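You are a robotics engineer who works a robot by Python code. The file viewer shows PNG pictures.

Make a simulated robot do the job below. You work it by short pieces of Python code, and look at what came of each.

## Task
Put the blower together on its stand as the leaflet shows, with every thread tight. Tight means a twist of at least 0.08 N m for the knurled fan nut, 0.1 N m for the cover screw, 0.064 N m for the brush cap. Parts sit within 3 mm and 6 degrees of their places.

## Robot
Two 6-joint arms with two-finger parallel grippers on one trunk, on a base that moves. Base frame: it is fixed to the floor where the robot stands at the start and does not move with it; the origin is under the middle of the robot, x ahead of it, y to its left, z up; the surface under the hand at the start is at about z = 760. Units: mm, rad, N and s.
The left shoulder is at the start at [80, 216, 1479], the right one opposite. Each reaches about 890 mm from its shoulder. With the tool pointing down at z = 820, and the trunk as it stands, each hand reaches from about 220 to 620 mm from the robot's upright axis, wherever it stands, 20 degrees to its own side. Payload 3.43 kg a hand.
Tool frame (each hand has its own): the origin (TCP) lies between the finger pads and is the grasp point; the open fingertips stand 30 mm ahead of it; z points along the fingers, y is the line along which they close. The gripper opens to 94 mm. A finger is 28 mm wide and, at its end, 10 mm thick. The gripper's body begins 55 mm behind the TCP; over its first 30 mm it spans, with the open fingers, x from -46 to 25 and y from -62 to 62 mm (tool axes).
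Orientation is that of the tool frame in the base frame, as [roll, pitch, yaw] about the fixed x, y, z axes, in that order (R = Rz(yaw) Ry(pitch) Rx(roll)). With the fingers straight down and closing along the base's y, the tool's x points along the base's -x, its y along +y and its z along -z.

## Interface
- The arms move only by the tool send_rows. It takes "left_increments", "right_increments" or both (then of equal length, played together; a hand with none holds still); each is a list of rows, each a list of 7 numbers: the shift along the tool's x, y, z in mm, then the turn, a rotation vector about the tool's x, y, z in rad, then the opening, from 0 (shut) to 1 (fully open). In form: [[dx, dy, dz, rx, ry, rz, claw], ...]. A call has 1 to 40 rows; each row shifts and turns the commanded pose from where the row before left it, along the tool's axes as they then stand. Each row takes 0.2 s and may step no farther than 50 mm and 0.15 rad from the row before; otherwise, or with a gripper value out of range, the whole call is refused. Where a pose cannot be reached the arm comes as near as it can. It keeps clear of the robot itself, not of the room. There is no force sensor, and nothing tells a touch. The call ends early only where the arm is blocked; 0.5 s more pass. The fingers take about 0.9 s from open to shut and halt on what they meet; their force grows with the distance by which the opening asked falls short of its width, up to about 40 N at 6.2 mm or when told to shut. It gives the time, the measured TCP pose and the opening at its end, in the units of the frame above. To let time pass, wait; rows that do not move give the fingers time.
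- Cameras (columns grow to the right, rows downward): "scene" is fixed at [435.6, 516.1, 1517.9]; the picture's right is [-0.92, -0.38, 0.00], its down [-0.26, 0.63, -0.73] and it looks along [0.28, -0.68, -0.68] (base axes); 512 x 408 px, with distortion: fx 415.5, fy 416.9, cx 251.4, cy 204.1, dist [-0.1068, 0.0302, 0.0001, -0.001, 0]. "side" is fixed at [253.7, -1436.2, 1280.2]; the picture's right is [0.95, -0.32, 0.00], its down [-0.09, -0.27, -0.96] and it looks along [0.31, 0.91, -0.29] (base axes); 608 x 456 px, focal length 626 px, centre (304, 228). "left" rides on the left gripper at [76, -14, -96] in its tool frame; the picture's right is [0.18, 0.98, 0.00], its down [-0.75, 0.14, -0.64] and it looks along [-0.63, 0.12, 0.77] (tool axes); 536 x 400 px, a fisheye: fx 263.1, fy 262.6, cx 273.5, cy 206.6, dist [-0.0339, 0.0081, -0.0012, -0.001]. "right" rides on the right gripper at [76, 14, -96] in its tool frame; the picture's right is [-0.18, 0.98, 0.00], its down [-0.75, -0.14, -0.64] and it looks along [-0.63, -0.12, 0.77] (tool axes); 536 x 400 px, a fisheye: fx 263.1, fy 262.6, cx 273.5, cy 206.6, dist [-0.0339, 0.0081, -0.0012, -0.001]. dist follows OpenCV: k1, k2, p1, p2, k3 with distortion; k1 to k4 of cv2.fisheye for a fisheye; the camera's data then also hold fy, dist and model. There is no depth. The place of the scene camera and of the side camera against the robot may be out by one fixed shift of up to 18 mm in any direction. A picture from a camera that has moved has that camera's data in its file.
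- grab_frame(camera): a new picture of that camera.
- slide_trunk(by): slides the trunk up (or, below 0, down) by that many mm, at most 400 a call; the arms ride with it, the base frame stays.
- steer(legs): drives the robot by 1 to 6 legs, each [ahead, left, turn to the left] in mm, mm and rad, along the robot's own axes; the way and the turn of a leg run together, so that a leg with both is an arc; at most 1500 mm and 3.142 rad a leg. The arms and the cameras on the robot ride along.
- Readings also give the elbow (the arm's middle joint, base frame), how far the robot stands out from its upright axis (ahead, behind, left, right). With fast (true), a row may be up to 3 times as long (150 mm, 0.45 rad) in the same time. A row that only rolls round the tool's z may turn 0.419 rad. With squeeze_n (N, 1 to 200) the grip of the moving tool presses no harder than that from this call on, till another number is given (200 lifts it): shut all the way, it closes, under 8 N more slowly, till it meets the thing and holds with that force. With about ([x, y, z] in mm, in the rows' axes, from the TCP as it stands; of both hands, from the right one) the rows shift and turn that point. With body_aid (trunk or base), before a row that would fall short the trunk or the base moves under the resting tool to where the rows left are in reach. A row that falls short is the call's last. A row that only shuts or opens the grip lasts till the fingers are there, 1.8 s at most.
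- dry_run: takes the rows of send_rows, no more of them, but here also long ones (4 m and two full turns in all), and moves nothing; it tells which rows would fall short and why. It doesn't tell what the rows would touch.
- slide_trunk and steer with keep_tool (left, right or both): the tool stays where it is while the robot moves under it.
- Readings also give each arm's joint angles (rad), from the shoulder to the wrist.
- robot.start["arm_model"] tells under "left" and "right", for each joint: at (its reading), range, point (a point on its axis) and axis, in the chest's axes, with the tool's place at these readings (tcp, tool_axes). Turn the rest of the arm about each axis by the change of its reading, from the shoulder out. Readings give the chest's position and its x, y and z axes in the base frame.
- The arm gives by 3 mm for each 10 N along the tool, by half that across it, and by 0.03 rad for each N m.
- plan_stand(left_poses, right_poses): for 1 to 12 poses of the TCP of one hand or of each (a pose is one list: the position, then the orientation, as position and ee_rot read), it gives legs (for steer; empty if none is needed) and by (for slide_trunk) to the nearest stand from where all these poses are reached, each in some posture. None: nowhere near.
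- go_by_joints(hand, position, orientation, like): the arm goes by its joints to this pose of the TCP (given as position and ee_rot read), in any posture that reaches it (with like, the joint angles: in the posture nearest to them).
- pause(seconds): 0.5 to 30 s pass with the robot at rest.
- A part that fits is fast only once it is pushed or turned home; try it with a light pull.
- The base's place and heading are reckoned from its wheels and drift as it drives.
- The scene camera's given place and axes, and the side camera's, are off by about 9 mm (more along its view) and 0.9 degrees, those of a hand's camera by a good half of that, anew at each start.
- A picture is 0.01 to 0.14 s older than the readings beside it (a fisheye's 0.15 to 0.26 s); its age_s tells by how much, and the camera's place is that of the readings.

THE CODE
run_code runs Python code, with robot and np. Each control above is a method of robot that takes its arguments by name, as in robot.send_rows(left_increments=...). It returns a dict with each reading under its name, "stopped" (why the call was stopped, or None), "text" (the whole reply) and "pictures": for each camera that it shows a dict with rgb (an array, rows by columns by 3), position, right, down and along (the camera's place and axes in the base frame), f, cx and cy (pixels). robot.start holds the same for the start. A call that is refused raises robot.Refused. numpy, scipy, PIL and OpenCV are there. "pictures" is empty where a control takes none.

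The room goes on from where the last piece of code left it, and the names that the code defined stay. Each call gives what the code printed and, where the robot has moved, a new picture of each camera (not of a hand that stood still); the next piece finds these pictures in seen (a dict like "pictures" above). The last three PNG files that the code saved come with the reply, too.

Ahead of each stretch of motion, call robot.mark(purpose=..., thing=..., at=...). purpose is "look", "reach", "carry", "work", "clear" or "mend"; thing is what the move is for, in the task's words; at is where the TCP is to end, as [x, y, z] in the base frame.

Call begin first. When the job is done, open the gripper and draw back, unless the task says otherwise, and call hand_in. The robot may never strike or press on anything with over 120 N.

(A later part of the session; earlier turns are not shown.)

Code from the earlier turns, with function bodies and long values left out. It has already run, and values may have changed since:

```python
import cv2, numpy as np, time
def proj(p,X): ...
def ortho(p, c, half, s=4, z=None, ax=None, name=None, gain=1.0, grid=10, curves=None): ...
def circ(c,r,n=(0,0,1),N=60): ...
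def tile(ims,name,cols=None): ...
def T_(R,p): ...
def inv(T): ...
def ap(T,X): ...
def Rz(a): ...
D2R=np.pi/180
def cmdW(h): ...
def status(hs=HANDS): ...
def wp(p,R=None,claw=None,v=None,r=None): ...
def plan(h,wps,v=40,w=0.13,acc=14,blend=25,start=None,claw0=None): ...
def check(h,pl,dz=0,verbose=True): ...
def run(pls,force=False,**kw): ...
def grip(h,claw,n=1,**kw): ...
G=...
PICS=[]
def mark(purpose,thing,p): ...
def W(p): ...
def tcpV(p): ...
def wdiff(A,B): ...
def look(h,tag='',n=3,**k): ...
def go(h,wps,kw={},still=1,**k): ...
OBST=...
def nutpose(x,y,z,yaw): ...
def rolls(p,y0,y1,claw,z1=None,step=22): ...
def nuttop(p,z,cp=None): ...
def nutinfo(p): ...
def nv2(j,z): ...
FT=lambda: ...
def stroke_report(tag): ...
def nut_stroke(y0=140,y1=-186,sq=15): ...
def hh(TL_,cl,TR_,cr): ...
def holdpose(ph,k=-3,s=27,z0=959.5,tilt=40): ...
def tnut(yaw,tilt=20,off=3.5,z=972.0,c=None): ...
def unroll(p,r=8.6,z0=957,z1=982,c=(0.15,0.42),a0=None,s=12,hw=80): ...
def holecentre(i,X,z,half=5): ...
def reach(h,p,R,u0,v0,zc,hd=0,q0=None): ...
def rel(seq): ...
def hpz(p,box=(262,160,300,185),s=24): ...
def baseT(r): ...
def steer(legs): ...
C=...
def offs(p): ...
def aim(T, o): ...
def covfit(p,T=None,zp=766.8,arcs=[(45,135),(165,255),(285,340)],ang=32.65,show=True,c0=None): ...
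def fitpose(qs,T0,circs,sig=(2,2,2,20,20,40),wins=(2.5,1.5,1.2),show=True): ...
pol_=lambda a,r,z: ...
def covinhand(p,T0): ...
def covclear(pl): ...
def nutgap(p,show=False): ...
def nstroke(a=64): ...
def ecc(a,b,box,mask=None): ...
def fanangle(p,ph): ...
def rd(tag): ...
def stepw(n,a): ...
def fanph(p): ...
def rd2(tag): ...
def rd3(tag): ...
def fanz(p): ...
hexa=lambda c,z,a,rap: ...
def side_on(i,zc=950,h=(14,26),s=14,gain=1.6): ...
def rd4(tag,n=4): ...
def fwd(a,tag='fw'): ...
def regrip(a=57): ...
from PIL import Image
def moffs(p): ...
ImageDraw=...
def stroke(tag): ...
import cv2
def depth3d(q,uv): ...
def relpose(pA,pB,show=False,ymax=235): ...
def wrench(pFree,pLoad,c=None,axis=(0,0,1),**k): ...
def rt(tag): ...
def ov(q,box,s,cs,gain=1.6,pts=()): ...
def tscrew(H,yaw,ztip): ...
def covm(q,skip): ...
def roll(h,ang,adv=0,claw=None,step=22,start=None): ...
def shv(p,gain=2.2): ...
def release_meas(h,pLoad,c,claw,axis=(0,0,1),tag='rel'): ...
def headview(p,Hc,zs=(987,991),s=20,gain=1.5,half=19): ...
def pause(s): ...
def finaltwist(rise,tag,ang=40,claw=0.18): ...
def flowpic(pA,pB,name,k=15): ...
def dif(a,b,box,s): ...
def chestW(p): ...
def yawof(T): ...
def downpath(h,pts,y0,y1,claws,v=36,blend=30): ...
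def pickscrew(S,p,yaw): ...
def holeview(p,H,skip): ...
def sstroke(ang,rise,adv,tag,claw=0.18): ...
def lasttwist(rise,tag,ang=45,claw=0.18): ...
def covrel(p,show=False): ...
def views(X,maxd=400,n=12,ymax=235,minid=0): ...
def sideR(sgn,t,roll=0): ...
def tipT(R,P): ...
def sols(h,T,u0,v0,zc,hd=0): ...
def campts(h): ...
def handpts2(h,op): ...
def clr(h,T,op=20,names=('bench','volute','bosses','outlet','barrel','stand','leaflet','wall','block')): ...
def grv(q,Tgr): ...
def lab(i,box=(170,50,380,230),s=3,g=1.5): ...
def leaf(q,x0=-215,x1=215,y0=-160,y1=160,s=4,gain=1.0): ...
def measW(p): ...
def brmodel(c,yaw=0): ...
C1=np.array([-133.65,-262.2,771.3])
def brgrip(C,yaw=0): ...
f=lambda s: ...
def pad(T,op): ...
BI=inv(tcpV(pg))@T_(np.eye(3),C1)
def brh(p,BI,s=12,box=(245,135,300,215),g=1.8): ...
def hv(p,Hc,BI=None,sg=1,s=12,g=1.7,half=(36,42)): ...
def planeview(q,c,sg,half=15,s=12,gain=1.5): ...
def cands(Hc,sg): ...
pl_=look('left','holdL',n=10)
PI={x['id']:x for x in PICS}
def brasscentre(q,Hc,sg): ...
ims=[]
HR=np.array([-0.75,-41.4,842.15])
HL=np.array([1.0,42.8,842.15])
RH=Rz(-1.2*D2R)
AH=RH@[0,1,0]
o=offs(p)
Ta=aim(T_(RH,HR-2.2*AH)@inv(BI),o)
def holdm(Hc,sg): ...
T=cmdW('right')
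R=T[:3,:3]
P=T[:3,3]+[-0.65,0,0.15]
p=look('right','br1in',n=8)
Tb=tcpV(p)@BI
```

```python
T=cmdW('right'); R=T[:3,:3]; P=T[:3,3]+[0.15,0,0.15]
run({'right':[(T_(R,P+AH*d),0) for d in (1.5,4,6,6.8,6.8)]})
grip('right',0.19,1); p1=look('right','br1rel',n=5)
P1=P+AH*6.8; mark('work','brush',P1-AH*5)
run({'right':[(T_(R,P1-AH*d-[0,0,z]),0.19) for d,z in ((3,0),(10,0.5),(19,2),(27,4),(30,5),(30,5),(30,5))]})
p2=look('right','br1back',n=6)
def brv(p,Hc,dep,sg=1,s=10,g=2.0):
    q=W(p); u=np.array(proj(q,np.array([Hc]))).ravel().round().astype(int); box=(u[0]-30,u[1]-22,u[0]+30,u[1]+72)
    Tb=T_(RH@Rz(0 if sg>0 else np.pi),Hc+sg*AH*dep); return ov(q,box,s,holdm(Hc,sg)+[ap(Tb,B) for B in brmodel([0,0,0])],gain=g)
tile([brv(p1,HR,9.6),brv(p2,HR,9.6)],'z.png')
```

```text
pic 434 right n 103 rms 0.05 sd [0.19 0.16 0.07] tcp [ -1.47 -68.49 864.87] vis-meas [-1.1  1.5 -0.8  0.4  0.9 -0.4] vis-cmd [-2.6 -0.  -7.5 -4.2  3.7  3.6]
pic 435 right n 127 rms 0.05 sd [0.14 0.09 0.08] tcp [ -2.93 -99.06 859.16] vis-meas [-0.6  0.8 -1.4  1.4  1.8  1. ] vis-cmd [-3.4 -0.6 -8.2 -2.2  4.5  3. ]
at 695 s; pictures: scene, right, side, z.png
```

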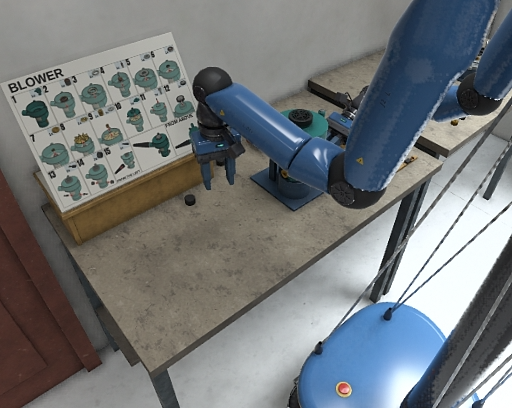

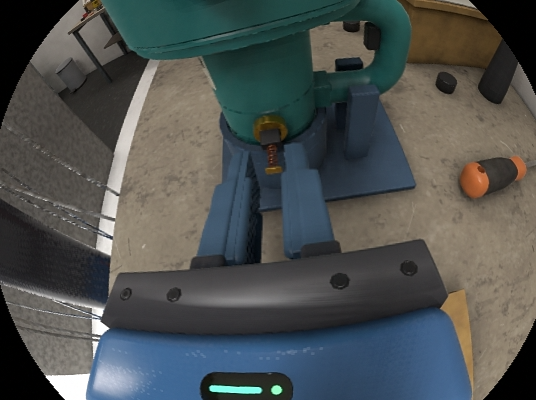

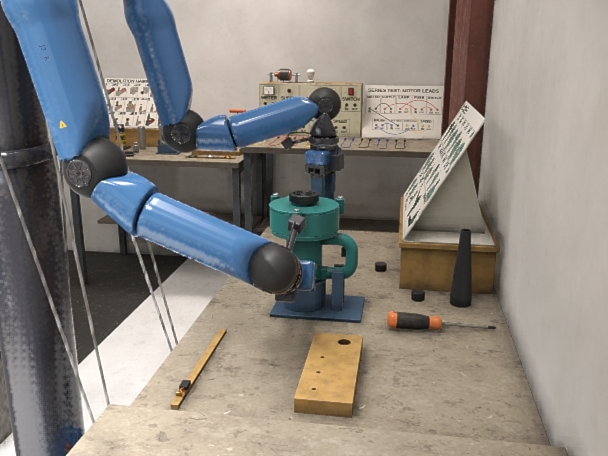

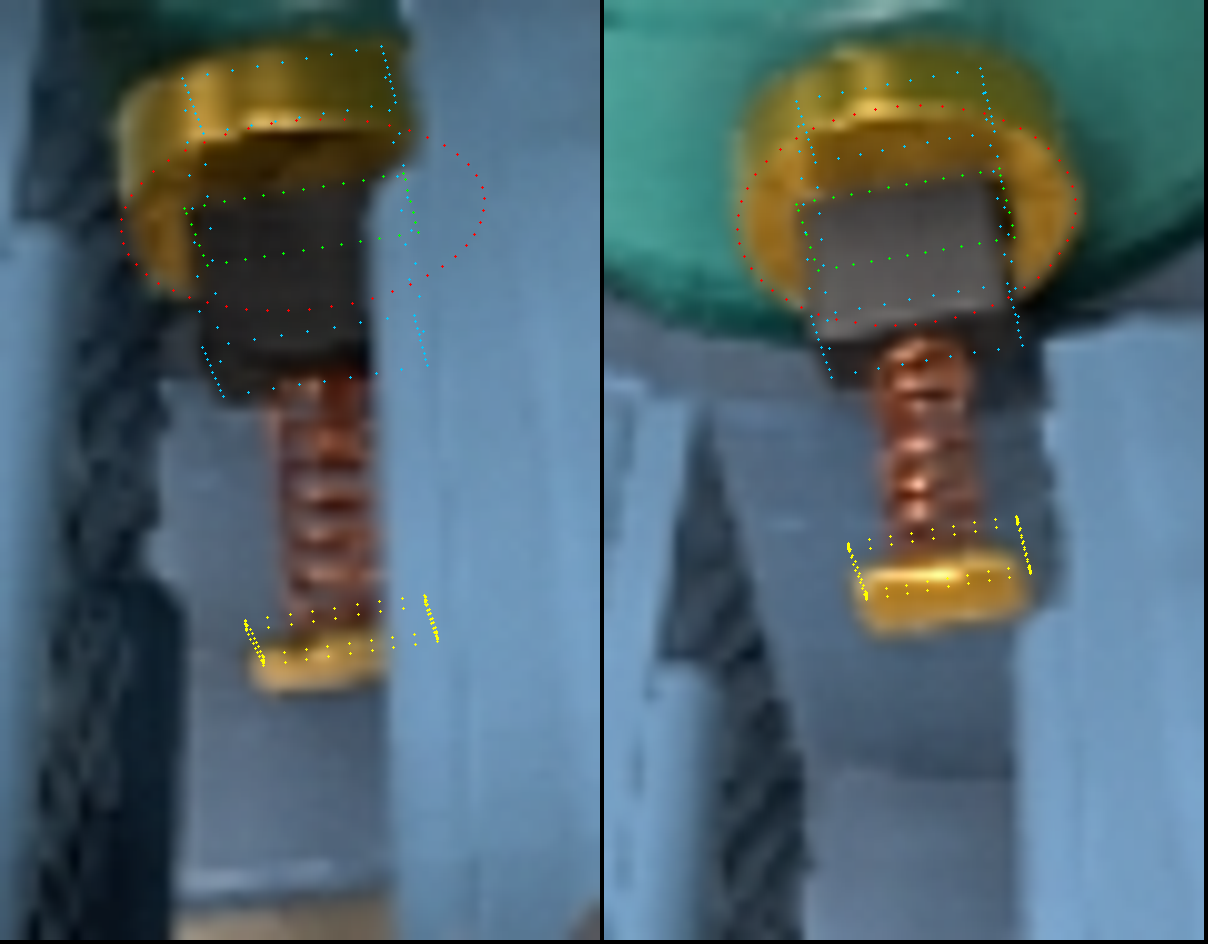

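```python
grip('right',0,1)
T=cmdW('right'); R=T[:3,:3]; P=T[:3,3]+[0.7,0,0]
run({'right':[(T_(R,P+AH*d+[0,0,z]),0) for d,z in ((2.5,0),(5.5,0),(9,0.8),(13,1.6),(17,2.1),(21,2.3),(24,2.3),(24,2.3),(24,2.3),(24,2.3))]})
p3=look('right','br1push',n=6)
def face(p,z): 
    T=tcpV(p); c=ap(T,[0,0,30]); return c+T[:3,0]*(z-c[2])/T[2,0]
print(face(p3,844.8)-HR)
tile([brv(p3,HR,28)],'z.png')
```

```text
pic 436 right n 61 rms 0.05 sd [0.22 0.18 0.13] tcp [ -1.57 -75.07 861.27] vis-meas [-0.8  0.6 -1.   0.6  2.1  1.3] vis-cmd [-3.3 -0.6 -8.4 -3.   4.8  3.3]
[-0.18 -8.28  2.65]
at 697 s; pictures: scene, right, side, z.png
```

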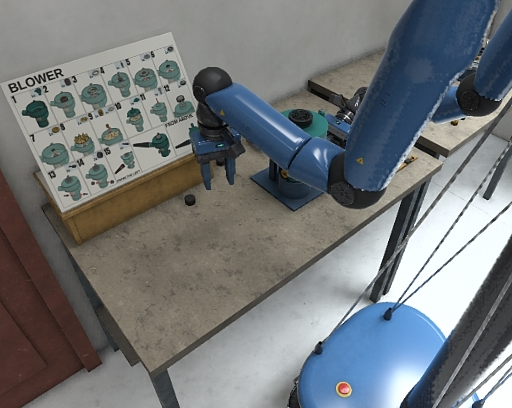

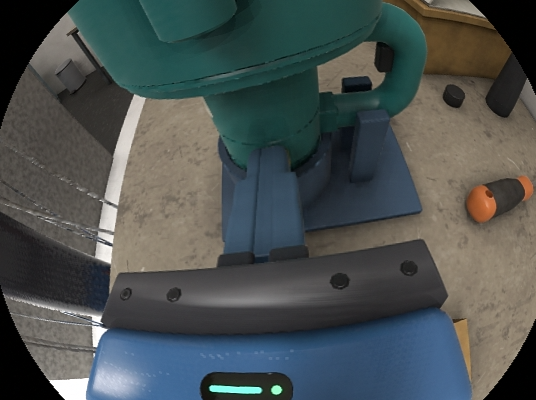

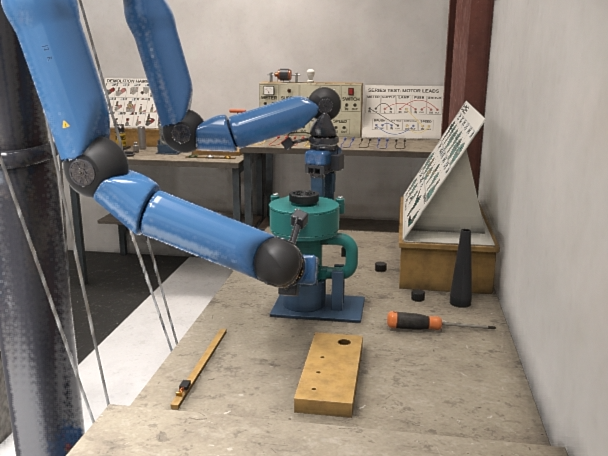

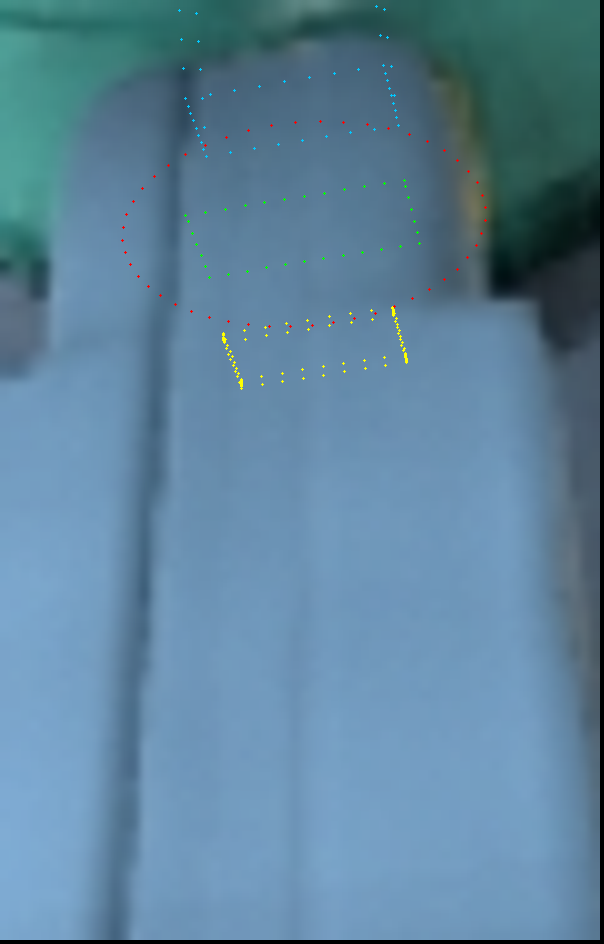

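```python
T=cmdW('right'); R=T[:3,:3]; P=T[:3,3].copy()
run({'right':[(T_(R,P+AH*d),0) for d in (1.5,3,4,4,4,4)]})
p4=look('right','br1push2',n=6); print(face(p4,844.8)-HR, relpose(p3,p4).round(2))
```

```text
pic 437 right n 47 rms 0.05 sd [0.27 0.27 0.31] tcp [ -1.35 -73.05 862.26] vis-meas [ 0.2 -0.2 -0.8  0.2  0.2  1.8] vis-cmd [-3.1 -2.6 -7.4 -4.4  2.1  2. ]
[ 0.12 -6.73  2.65] [ 0.18  2.3   0.14 -0.2  -0.6  -0.6 ]
at 699 s; pictures: scene, side
```

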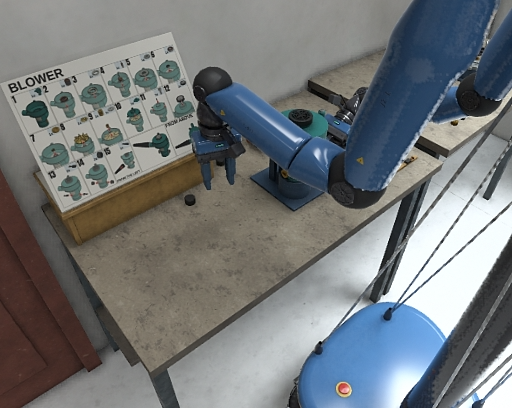

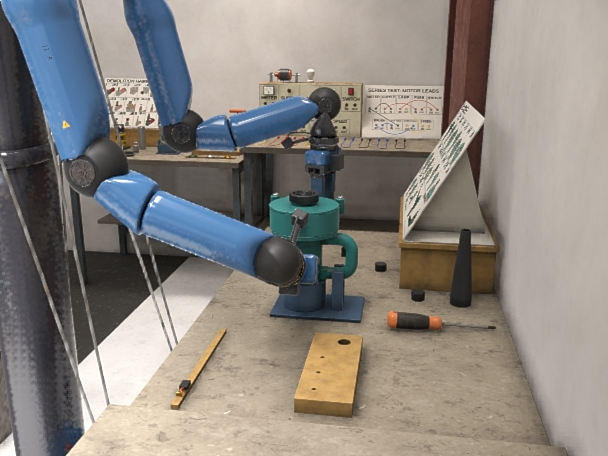

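```python
ims=[ortho(W(PI[i]),[-100,-520,765],220,2,gain=1.1,grid=50) for i in (9,347)]
tile(ims,'z.png')
C2=np.array([-134.05,-339.4,771.3]); Tg=brgrip(C2,-0.3); Ta=aim(Tg,np.array([-2.4,-0.8,-7.2,0,2,5]))
T=cmdW('right'); R=T[:3,:3]; P=T[:3,3].copy()
pl1=plan('right',[wp(P-AH*34,R,0.1)],v=14)
pl=plan('right',[wp(P-AH*30,R,0.05,v=14),wp(Ta[:3,3]+[20,40,55],Ta[:3,:3],0.22),wp(Ta[:3,3]+[0,0,14],Ta[:3,:3],0.22,v=20)],v=36,blend=30); check('right',pl); print(clr('right',pl[-1][0]))
```

```text
right rows 15 worst margin,joint,row (np.float64(-0.007), 5, 10) err 0.0 end q [ 0.91  0.3   0.    0.66  0.65 -1.92  0.58]
{}
at 699 s; pictures: z.png
```

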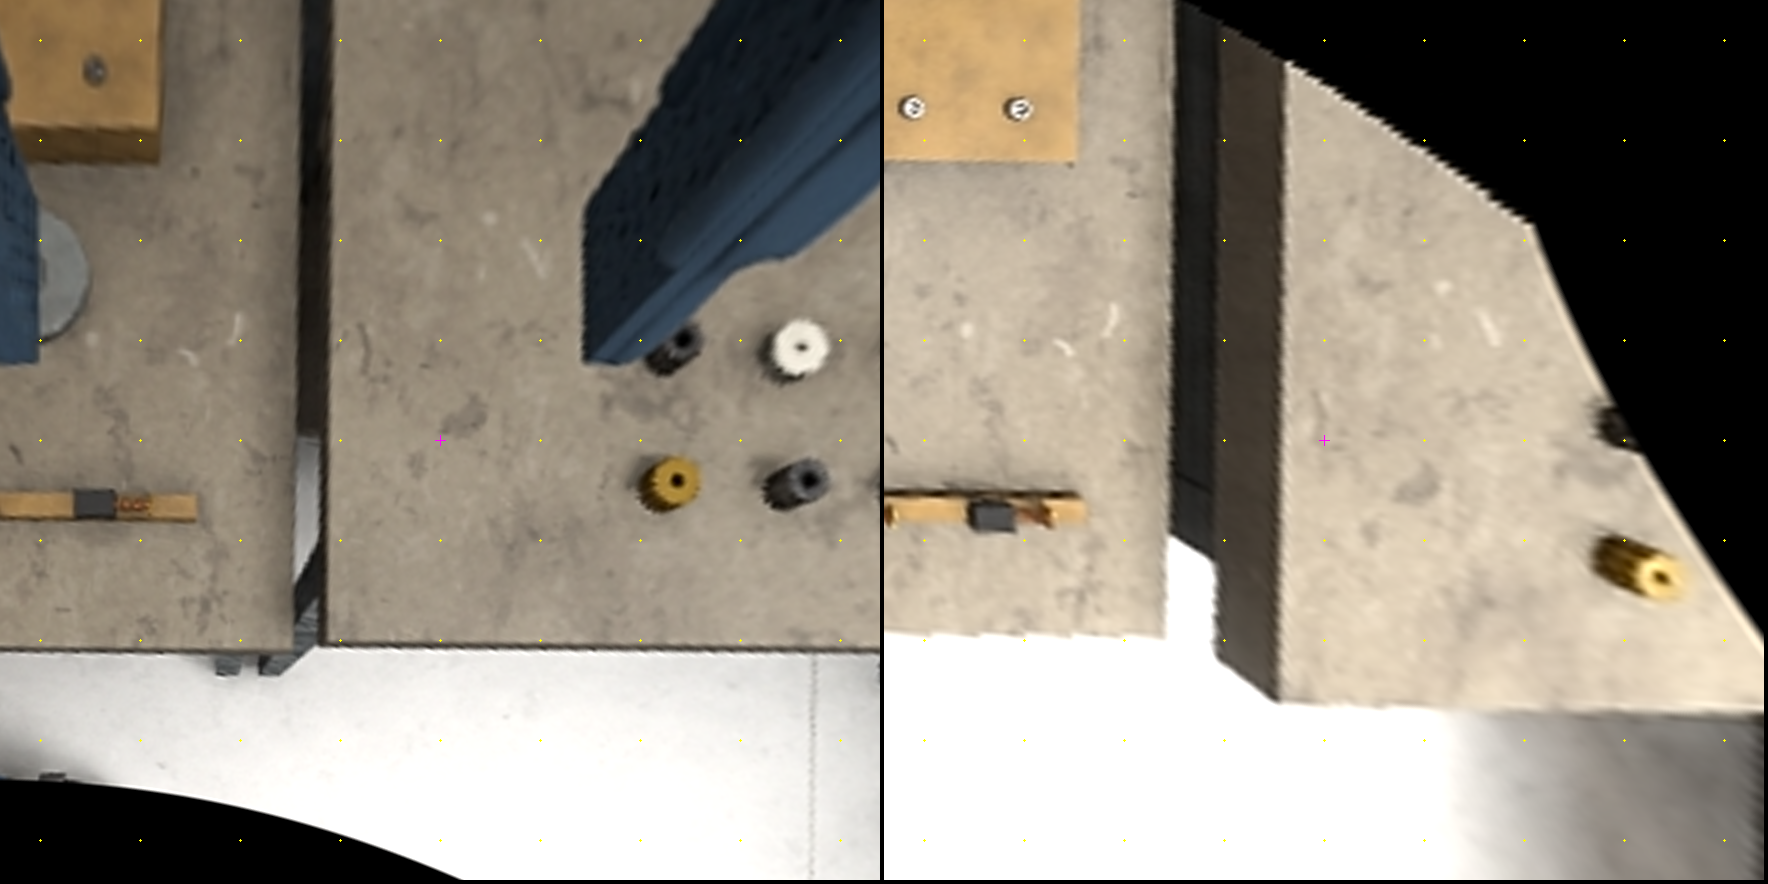

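```python
def edgev(i,z):
    q=W(PI[i]); vs=np.arange(-430,-520,-0.25); out=[]
    for u in (-150,-120,-90,-60):
        X=np.c_[np.full(len(vs),u),vs,np.full(len(vs),z)]; uv=np.array(proj(q,X)).astype(np.float32)
        g=cv2.remap(q['f32'].mean(2).astype(np.float32),uv[None,:,0],uv[None,:,1],cv2.INTER_LINEAR)[0]; d=np.gradient(cv2.GaussianBlur(g[None],(0,0),2)[0]); k=np.argmax(d*(vs<-450)); out.append(vs[k])
    return out
for z in (795,800,805): print(z,[ (i,edgev(i,z)) for i in (9,5,347,389)])
def sdbox(X,lo,hi):
    c=(np.array(lo)+hi)/2; h=(np.array(hi)-lo)/2; d=np.abs(X-c)-h; return np.linalg.norm(np.maximum(d,0),axis=1)+np.minimum(d.max(1),0)
OBST['next']=lambda X: sdbox(X,[-200,-1500,700],[410,-459,801])
NAMES=('bench','volute','bosses','outlet','barrel','stand','leaflet','wall','block','next')
def brgrip(C,yaw=0,t=65,ov_=3.1): return T_(Rz(yaw*D2R),C)@tipT(sideR(1,t),[0,-18.7+ov_+14*np.cos(t*D2R),-2.6+14*np.sin(t*D2R)])
for t in (44,48,52,65):
    Tg=brgrip(C2,-0.3,t,6); print(t,clr('right',Tg,20,NAMES),f(sols('right',Tg,-450,-42,1446)))
print(clr('right',brgrip(C1),20,NAMES))
```

```text
795 [(9, [np.float64(-459.0), np.float64(-460.0), np.float64(-459.75), np.float64(-460.5)]), (5, [np.float64(-459.0), np.float64(-459.75), np.float64(-460.0), np.float64(-460.0)]), (347, [np.float64(-463.75), np.float64(-463.5), np.float64(-464.0), np.float64(-465.0)]), (389, [np.float64(-466.5), np.float64(-465.5), np.float64(-466.0), np.float64(-467.0)])]
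800 [(9, [np.float64(-458.25), np.float64(-459.0), np.float64(-459.5), np.float64(-459.0)]), (5, [np.float64(-458.5), np.float64(-458.75), np.float64(-458.5), np.float64(-459.5)]), (347, [np.float64(-457.0), np.float64(-459.0), np.float64(-459.25), np.float64(-459.75)]), (389, [np.float64(-458.75), np.float64(-459.75), np.float64(-457.25), np.float64(-458.25)])]
805 [(9, [np.float64(-457.75), np.float64(-458.0), np.float64(-458.5), np.float64(-458.75)]), (5, [np.float64(-457.75), np.float64(-457.75), np.float64(-458.25), np.float64(-458.25)]), (347, [np.float64(-452.75), np.float64(-452.0), np.float64(-454.5), np.float64(-452.75)]), (389, [np.float64(-451.0), np.float64(-451.0), np.float64(-452.5), np.float64(-450.5)])]
44 {'bench': 8.6, 'next': 22.8} [(0.19, 5)]
48 {'bench': 8.6, 'next': 15.5} [(0.17, 5)]
52 {'bench': 8.6, 'next': 8.7} [(0.16, 5)]
65 {'bench': 8.6, 'next': -10.4} [(0.24, 5)]
{'bench': 8.6}
at 699 s; pictures: none, as the robot has not moved
```

```python
Tg2=brgrip(C2,-0.3,45,6); Ta=aim(Tg2,np.array([-2.4,-0.8,-7.4,0,2,5]))
T=cmdW('right'); R=T[:3,:3]; P=T[:3,3].copy()
mark('clear','brush',P-AH*32)
run({'right':[(T_(R,P-AH*d),c) for d,c in ((3,0),(10,0),(20,0.1),(28,0.2),(32,0.22),(32,0.22),(32,0.22))]})
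p5=look('right','br1done',n=6); tile([brv(p5,HR,31)],'z.png')
pl=plan('right',[wp(Ta[:3,3]+[25,50,40],sideR(1,48),0.22),wp(Ta[:3,3]+[0,0,12],Ta[:3,:3],0.22,v=20)],v=36,blend=30); check('right',pl)
Ao=T_(np.eye(3),[-2.4,-0.8,-7.4]); print([clr('right',Ao@A,20,NAMES) for A,_ in pl])
```

```text
pic 438 right n 194 rms 0.06 sd [0.12 0.08 0.06] tcp [  -2.45 -102.81  861.37] vis-meas [-1.2  1.2 -0.2  2.   2.1  1.8] vis-cmd [-3.6 -0.3 -8.3 -1.6  4.9  3.9]
right rows 12 worst margin,joint,row (np.float64(0.118), 5, 8) err 0.0 end q [ 0.81  0.03  0.    1.26  0.54 -1.87  0.78]
[{}, {}, {}, {}, {}, {}, {}, {}, {}, {}, {'bench': 24.1}, {'bench': 20.6}]
at 700 s; pictures: scene, right, side, z.png
```

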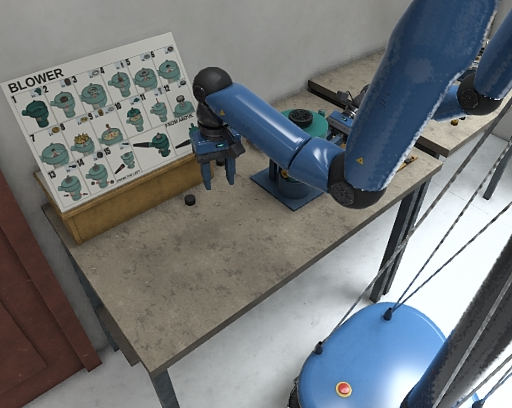

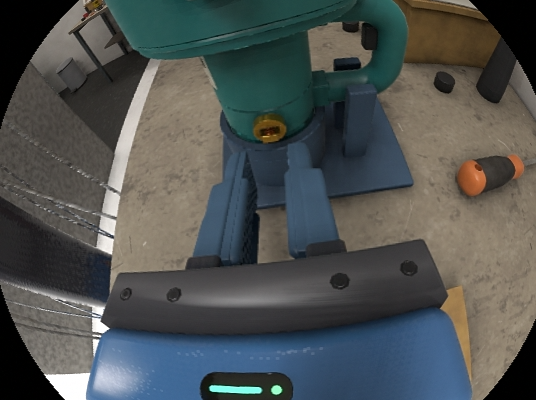

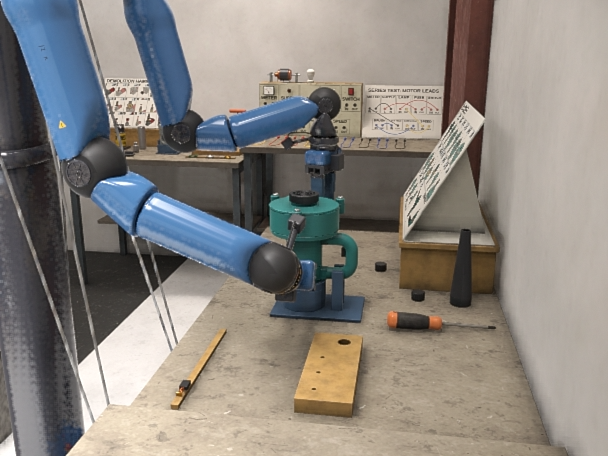

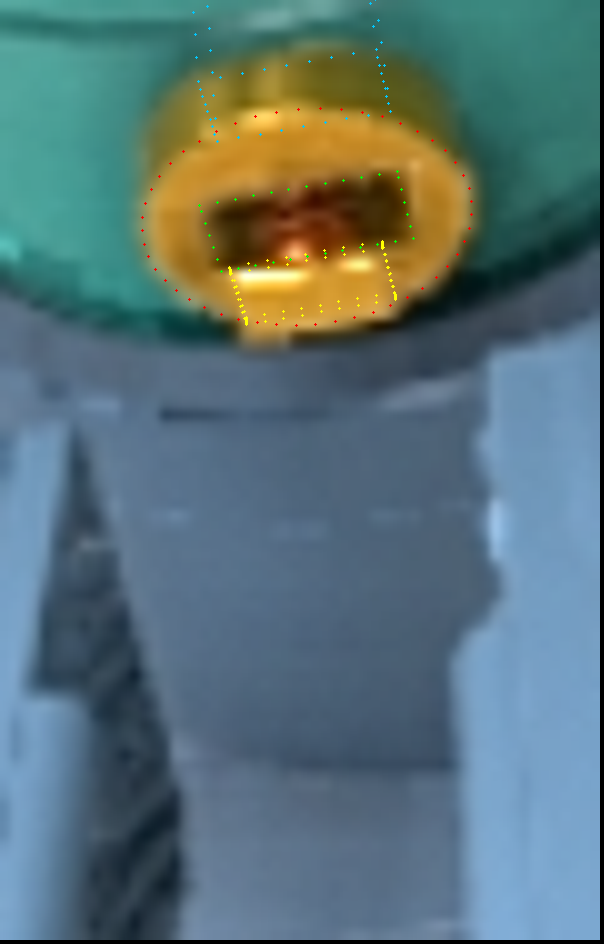

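```python
mark('reach','brush',Ta[:3,3])
run({'right':pl+[pl[-1]]*4})
p=look('right','br2h',n=8); q=W(p)
def brw(p,C,yaw=0,s=12,g=1.7):
    q=W(p); u=np.array(proj(q,np.array([C-[0,18,0]]))).ravel().round().astype(int); box=(u[0]-30,u[1]-40,u[0]+30,u[1]+40)
    return [ov(q,box,s,[],gain=g),ov(q,box,s,brmodel(C,yaw),gain=g)]
tile(brw(p,C2,-0.3),'z.png')
```

```text
pic 439 right n 82 rms 0.04 sd [0.17 0.16 0.14] tcp [-134.64 -363.93  811.66] vis-meas [-0.7  0.9 -0.1  2.3  0.5 -0.7] vis-cmd [-2.9 -1.3 -7.6  1.3  2.4  4.9]
at 704 s; pictures: scene, right, side, z.png
```

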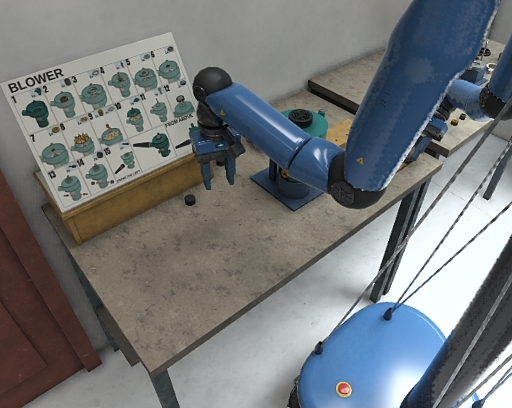

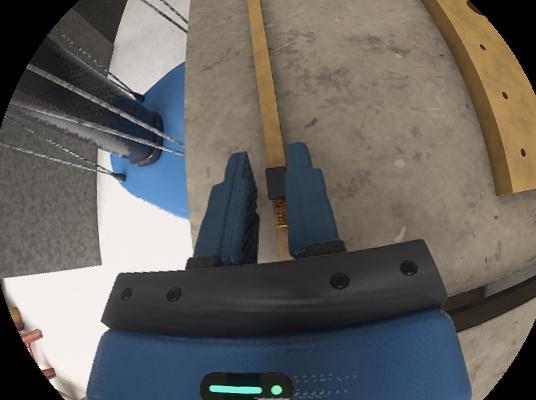

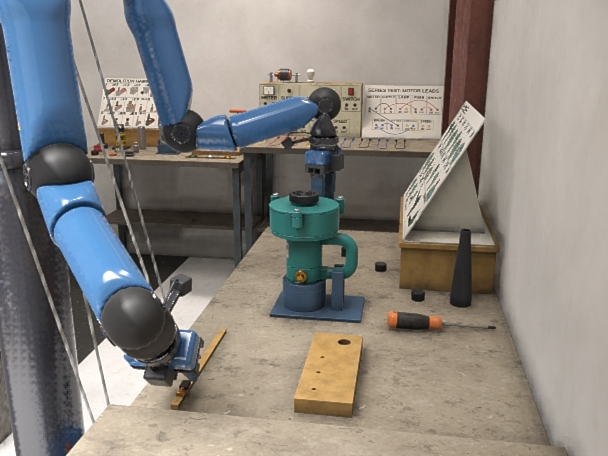

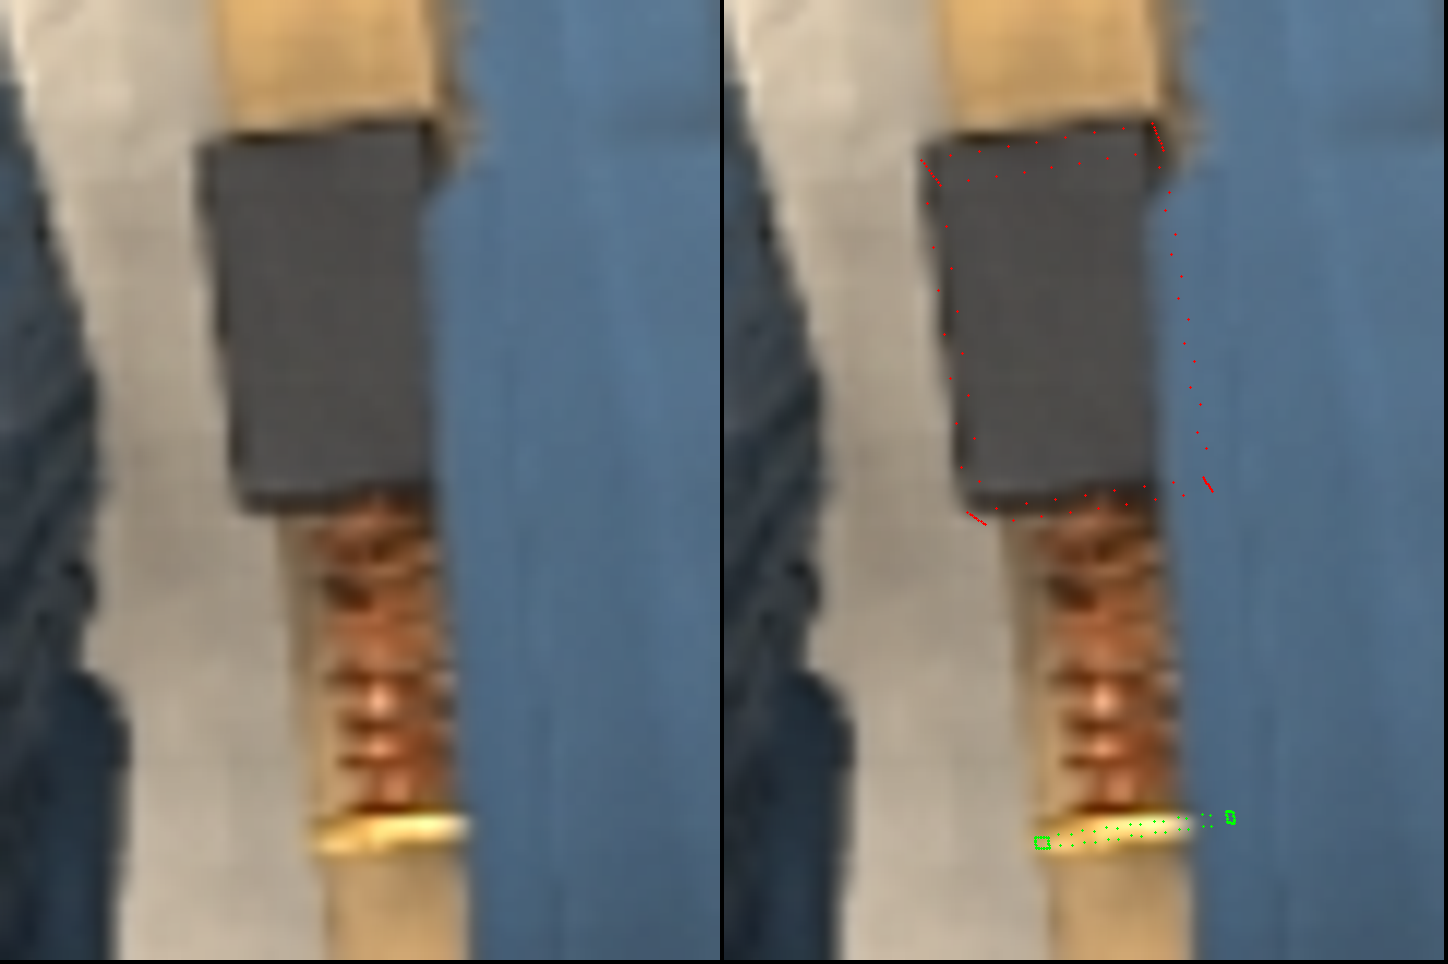

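```python
C2=np.array([-134.1,-339.0,771.3]); Tg2=brgrip(C2,-0.3,45,6); o=offs(p); Ta=aim(Tg2,o+[0,0,-0.1,0,0,0])
go('right',[wp(Ta[:3,3],Ta[:3,:3],0.2)],v=6,still=1); grip('right',0,1); pg=look('right','br2g',n=4); print(G['r']['right_grip_width'],wdiff(tcpV(pg),Tg2).round(2))
assert 11<G['r']['right_grip_width']<12.6
P=Ta[:3,3]; R=Ta[:3,:3]; D=np.array([0.35,70,0]); mark('carry','brush',P+D)
pl=plan('right',[wp(P+[0,0,5],R,0,v=4),wp(P+D+[0,0,5],R,0),wp(P+D+[0,0,0.8],R,0,v=3)],v=22,blend=4); run({'right':pl+[pl[-1]]*3})
p=look('right','br2set',n=5); d=wdiff(tcpV(p),tcpV(pg)); print(d.round(2), relpose(pg,pg).round(1))
tile(brw(p,C2+d[:3],-0.3),'z.png')
```

```text
pic 440 right n 75 rms 0.05 sd [0.17 0.16 0.14] tcp [-134.24 -362.37  800.77] vis-meas [-1.   1.7 -0.1  1.1  2.3 -0.1] vis-cmd [-2.9 -0.7 -6.7  4.3  2.9  4.8]
11.5 [-0.01  0.65  0.96  3.05  0.55 -0.04]
pic 441 right n 95 rms 0.04 sd [0.13 0.12 0.1 ] tcp [-133.28 -292.34  801.2 ] vis-meas [-0.9  0.9 -0.6  1.4  2.5 -0.1] vis-cmd [-2.3 -0.6 -7.1  4.6  3.2  4.8]
[ 0.96 70.03  0.43  0.27  0.27 -0.01] [0. 0. 0. 0. 0. 0.]
at 708 s; pictures: scene, right, side, z.png
```

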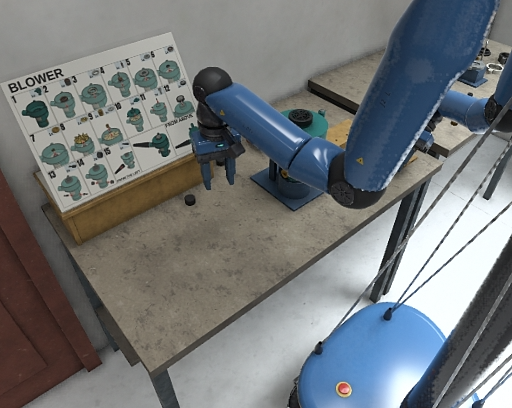

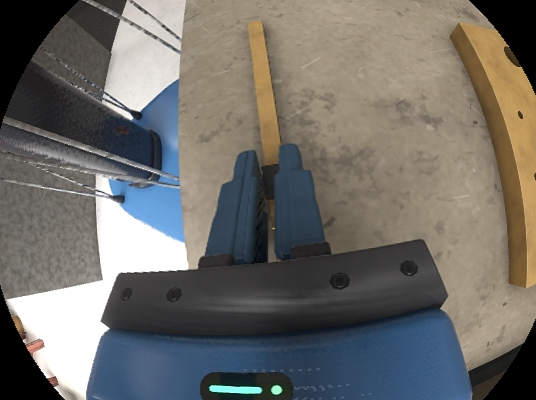

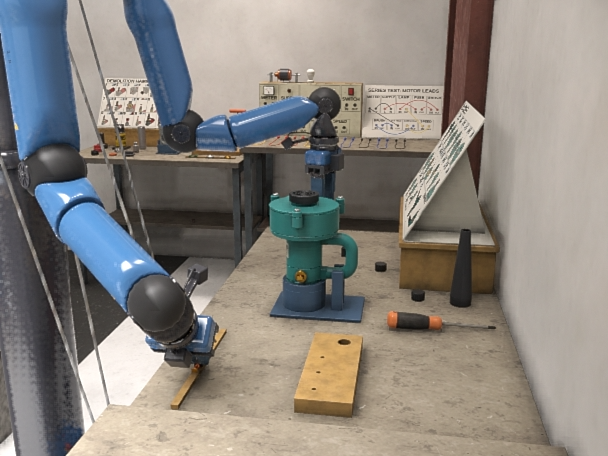

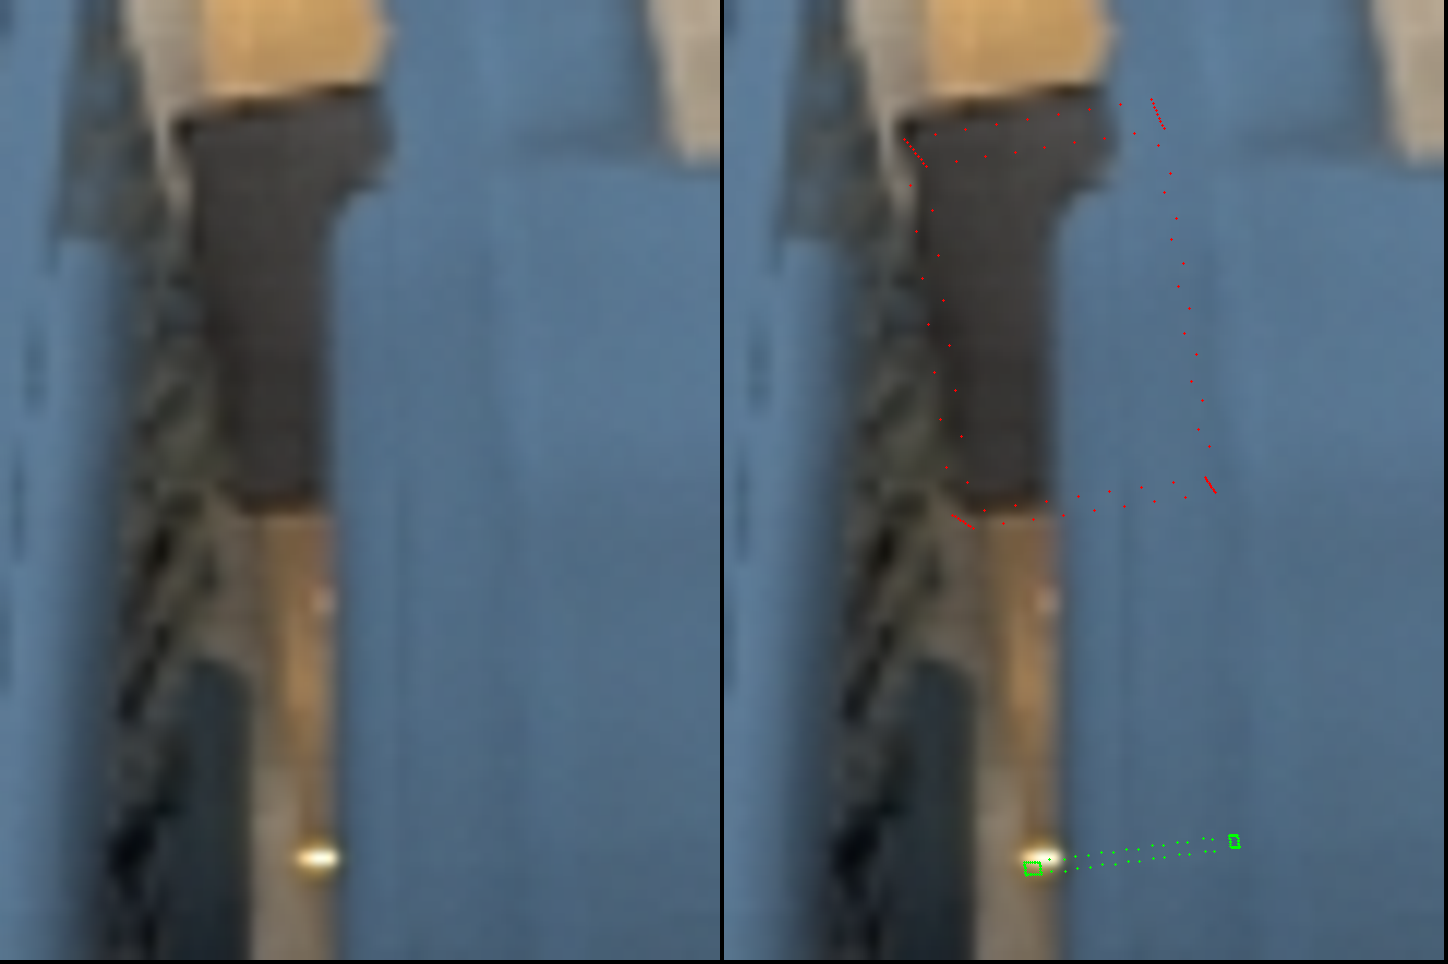

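```python
import inspect
print(status())
names=['down','sideR','tipT','wp','plan','check','clear','clr','run','go','grip','roll','trunk','steer','status','cmdW','measW','mark','offs','aim','sols','brgrip','brw','shot','look','loc','tcpV','hv','planeview','brasscentre','face','brv','ov']
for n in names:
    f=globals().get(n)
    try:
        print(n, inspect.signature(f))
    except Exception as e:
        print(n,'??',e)
print(list(G.keys()))
print(OBST)
```

```text
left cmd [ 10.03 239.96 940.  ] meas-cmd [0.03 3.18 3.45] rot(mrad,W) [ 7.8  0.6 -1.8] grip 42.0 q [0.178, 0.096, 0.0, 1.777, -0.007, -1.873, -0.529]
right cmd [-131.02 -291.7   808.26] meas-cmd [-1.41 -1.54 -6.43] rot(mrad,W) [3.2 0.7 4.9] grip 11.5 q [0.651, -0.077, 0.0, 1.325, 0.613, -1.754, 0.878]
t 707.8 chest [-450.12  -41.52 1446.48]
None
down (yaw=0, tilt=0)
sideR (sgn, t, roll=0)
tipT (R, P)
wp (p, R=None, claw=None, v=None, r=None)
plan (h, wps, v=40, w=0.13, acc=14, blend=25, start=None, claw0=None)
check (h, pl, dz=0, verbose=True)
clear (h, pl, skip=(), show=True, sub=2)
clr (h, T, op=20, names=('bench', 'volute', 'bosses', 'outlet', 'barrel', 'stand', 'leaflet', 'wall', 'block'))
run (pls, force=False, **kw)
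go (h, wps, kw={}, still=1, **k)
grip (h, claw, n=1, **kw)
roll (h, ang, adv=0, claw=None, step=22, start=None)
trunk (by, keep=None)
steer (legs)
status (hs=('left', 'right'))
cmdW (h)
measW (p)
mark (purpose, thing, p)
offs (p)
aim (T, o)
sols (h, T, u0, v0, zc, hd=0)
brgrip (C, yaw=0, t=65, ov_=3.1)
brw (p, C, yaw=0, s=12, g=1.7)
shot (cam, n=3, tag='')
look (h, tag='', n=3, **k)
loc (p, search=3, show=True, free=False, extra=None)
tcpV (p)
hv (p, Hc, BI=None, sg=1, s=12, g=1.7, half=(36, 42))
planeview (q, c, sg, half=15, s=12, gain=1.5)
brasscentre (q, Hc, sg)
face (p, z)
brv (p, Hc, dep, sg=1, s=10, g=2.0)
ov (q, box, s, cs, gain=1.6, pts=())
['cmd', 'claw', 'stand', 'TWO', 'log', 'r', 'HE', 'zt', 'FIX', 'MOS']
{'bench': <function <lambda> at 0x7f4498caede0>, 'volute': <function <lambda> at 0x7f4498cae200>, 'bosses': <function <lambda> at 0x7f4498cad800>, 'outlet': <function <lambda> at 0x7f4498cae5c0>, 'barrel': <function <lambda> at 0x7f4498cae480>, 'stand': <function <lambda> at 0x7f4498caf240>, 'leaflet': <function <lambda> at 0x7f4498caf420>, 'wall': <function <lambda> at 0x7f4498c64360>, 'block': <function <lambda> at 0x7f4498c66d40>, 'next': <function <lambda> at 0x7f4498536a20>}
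at 708 s; pictures: none, as the robot has not moved
```

```python
p=PI[441]
print(p['tag'],p['cam'])
C=np.array([-133.2,-268.6,771.3])
print(tcpV(p).round(3)); print(cmdW('right').round(3)); print(offs(p))
print('BI',BI.round(3))
print((tcpV(p)@BI).round(3))
Image.fromarray(np.hstack(brw(p,C,-0.3))).save('a.png')
Image.fromarray(p['rgb']).resize((1072,800)).save('b.png')
Tg=brgrip(C-[0,0,0.4],-0.3,65,3.1); print(Tg.round(3)); print(clr('right',Tg,19,NAMES)); print(NAMES)
print(brgrip(C,-0.3,45,3.1).round(3))
```

```text
Traceback (most recent call last):
  File "code257", line 2, in <module>
    p=PI[441]
      ~~^^^^^
KeyError: 441
at 708 s; pictures: none, as the robot has not moved
```

```python
print(len(PICS), max(PI.keys()), [(q.get('id'),q['cam'],q['tag']) for q in PICS[-8:]])
PI={q['id']:q for q in PICS if 'id' in q}
p=PI[441]
print(p['tag'],p['cam'])
C=np.array([-133.2,-268.6,771.3])
print(tcpV(p).round(3)); print(cmdW('right').round(3)); print(offs(p))
print('BI',BI.round(3))
print((tcpV(p)@BI).round(3))
Image.fromarray(np.hstack(brw(p,C,-0.3))).save('a.png')
Image.fromarray(p['rgb']).resize((1072,800)).save('b.png')
Tg=brgrip(C-[0,0,0.4],-0.3,65,3.1); print(Tg.round(3)); print(clr('right',Tg,19,NAMES)); print(NAMES)
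print(brgrip(C,-0.3,45,3.1).round(3))
```

```text
442 431 [(434, 'right', 'br1rel'), (435, 'right', 'br1back'), (436, 'right', 'br1push'), (437, 'right', 'br1push2'), (438, 'right', 'br1done'), (439, 'right', 'br2h'), (440, 'right', 'br2g'), (441, 'right', 'br2set')]
br2set right
[[   0.      1.      0.   -133.28]
 [   0.7    -0.01    0.71 -292.34]
 [   0.71   -0.     -0.7   801.2 ]
 [   0.      0.      0.      1.  ]]
[[   0.01    1.      0.01 -131.02]
 [   0.71   -0.01    0.71 -291.7 ]
 [   0.71    0.     -0.71  808.26]
 [   0.      0.      0.      1.  ]]
[-2.27 -0.64 -7.07  4.59  3.2   4.81]
BI [[-0.01  0.42  0.91 -4.21]
 [ 1.   -0.    0.01  0.25]
 [ 0.    0.91 -0.42 42.85]
 [ 0.    0.    0.    1.  ]]
[[   1.      0.      0.01 -132.91]
 [  -0.01    0.94    0.34 -264.91]
 [  -0.01   -0.34    0.94  768.02]
 [   0.      0.      0.      1.  ]]
[[   0.      1.      0.01 -133.39]
 [   0.42   -0.01    0.91 -305.47]
 [   0.91    0.     -0.42  793.67]
 [   0.      0.      0.      1.  ]]
{'bench': 8.2, 'next': 22.4}
('bench', 'volute', 'bosses', 'outlet', 'barrel', 'stand', 'leaflet', 'wall', 'block', 'next')
[[   0.      1.      0.   -133.34]
 [   0.71   -0.01    0.71 -295.51]
 [   0.71    0.     -0.71  799.81]
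 [   0.      0.      0.      1.  ]]
at 708 s; pictures: a.png, b.png
```

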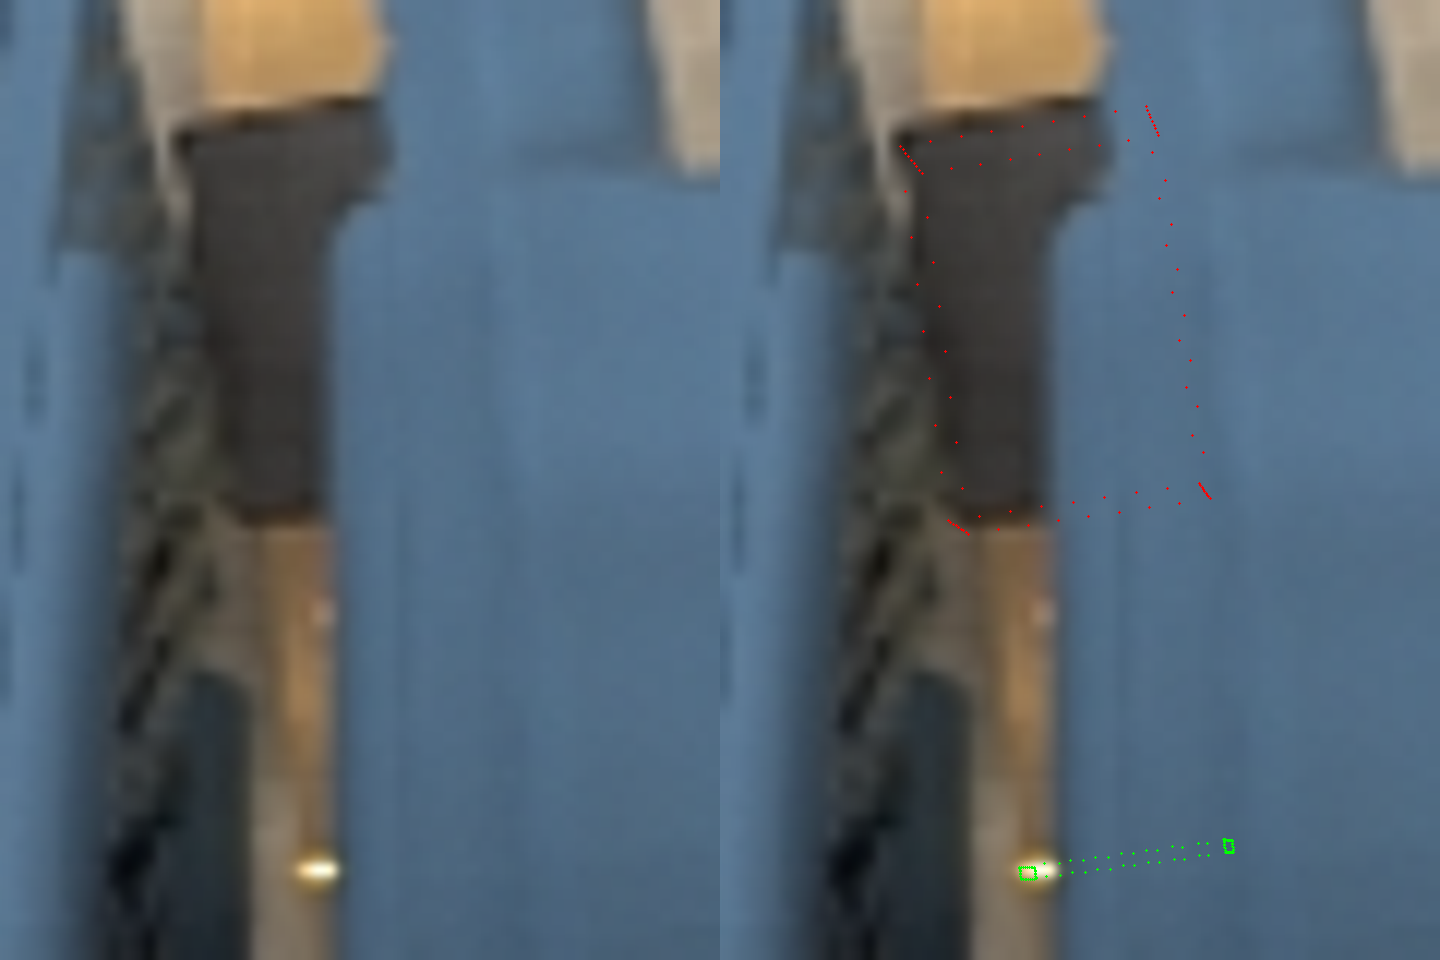

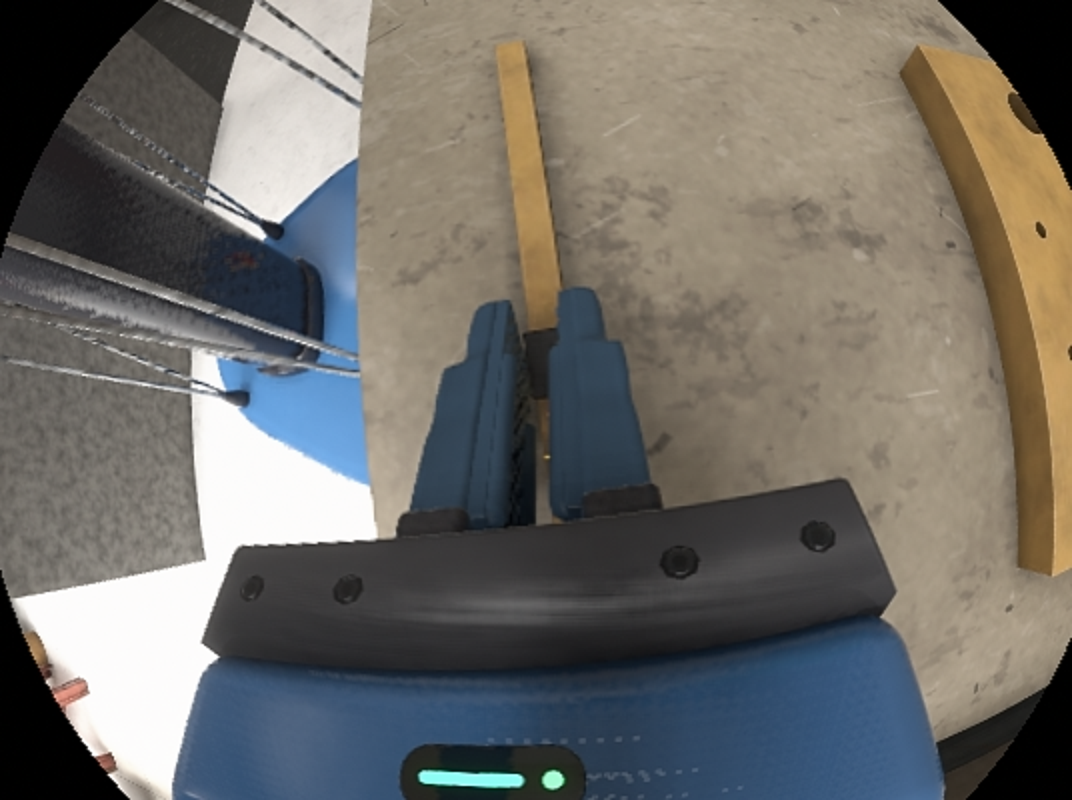

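```python
o=offs(p); C=np.array([-133.2,-268.6,770.9])
Tc=cmdW('right'); Tg=aim(brgrip(C,-0.3,65,3.1),o)
mark('carry','second carbon brush',Tc[:3,3]-[0,0,0.4])
go('right',[wp(Tc[:3,3]-[0,0,0.4],Tc[:3,:3])],still=1)
mark('reach','second carbon brush',Tg[:3,3])
grip('right',0.21,1)
go('right',[wp(Tg[:3,3],Tg[:3,:3],0.21)],still=4,v=10,w=0.09)
p=look('right','br2re'); print(offs(p)); print(wdiff(tcpV(p),brgrip(C,-0.3,65,3.1)))
Image.fromarray(np.hstack(brw(p,C,-0.3))).save('a.png')
```

```text
pic 442 right n 164 rms 0.05 sd [0.1  0.06 0.09] tcp [-133.43 -305.69  794.07] vis-meas [-0.1  1.7  0.3 -1.1  0.7  0. ] vis-cmd [-2.3 -0.9 -6.7 -2.6 -0.3  1.2]
[-2.31 -0.85 -6.66 -2.64 -0.34  1.21]
[-0.04 -0.21  0.41 -7.23 -3.55 -3.6 ]
at 711 s; pictures: scene, right, side, a.png
```

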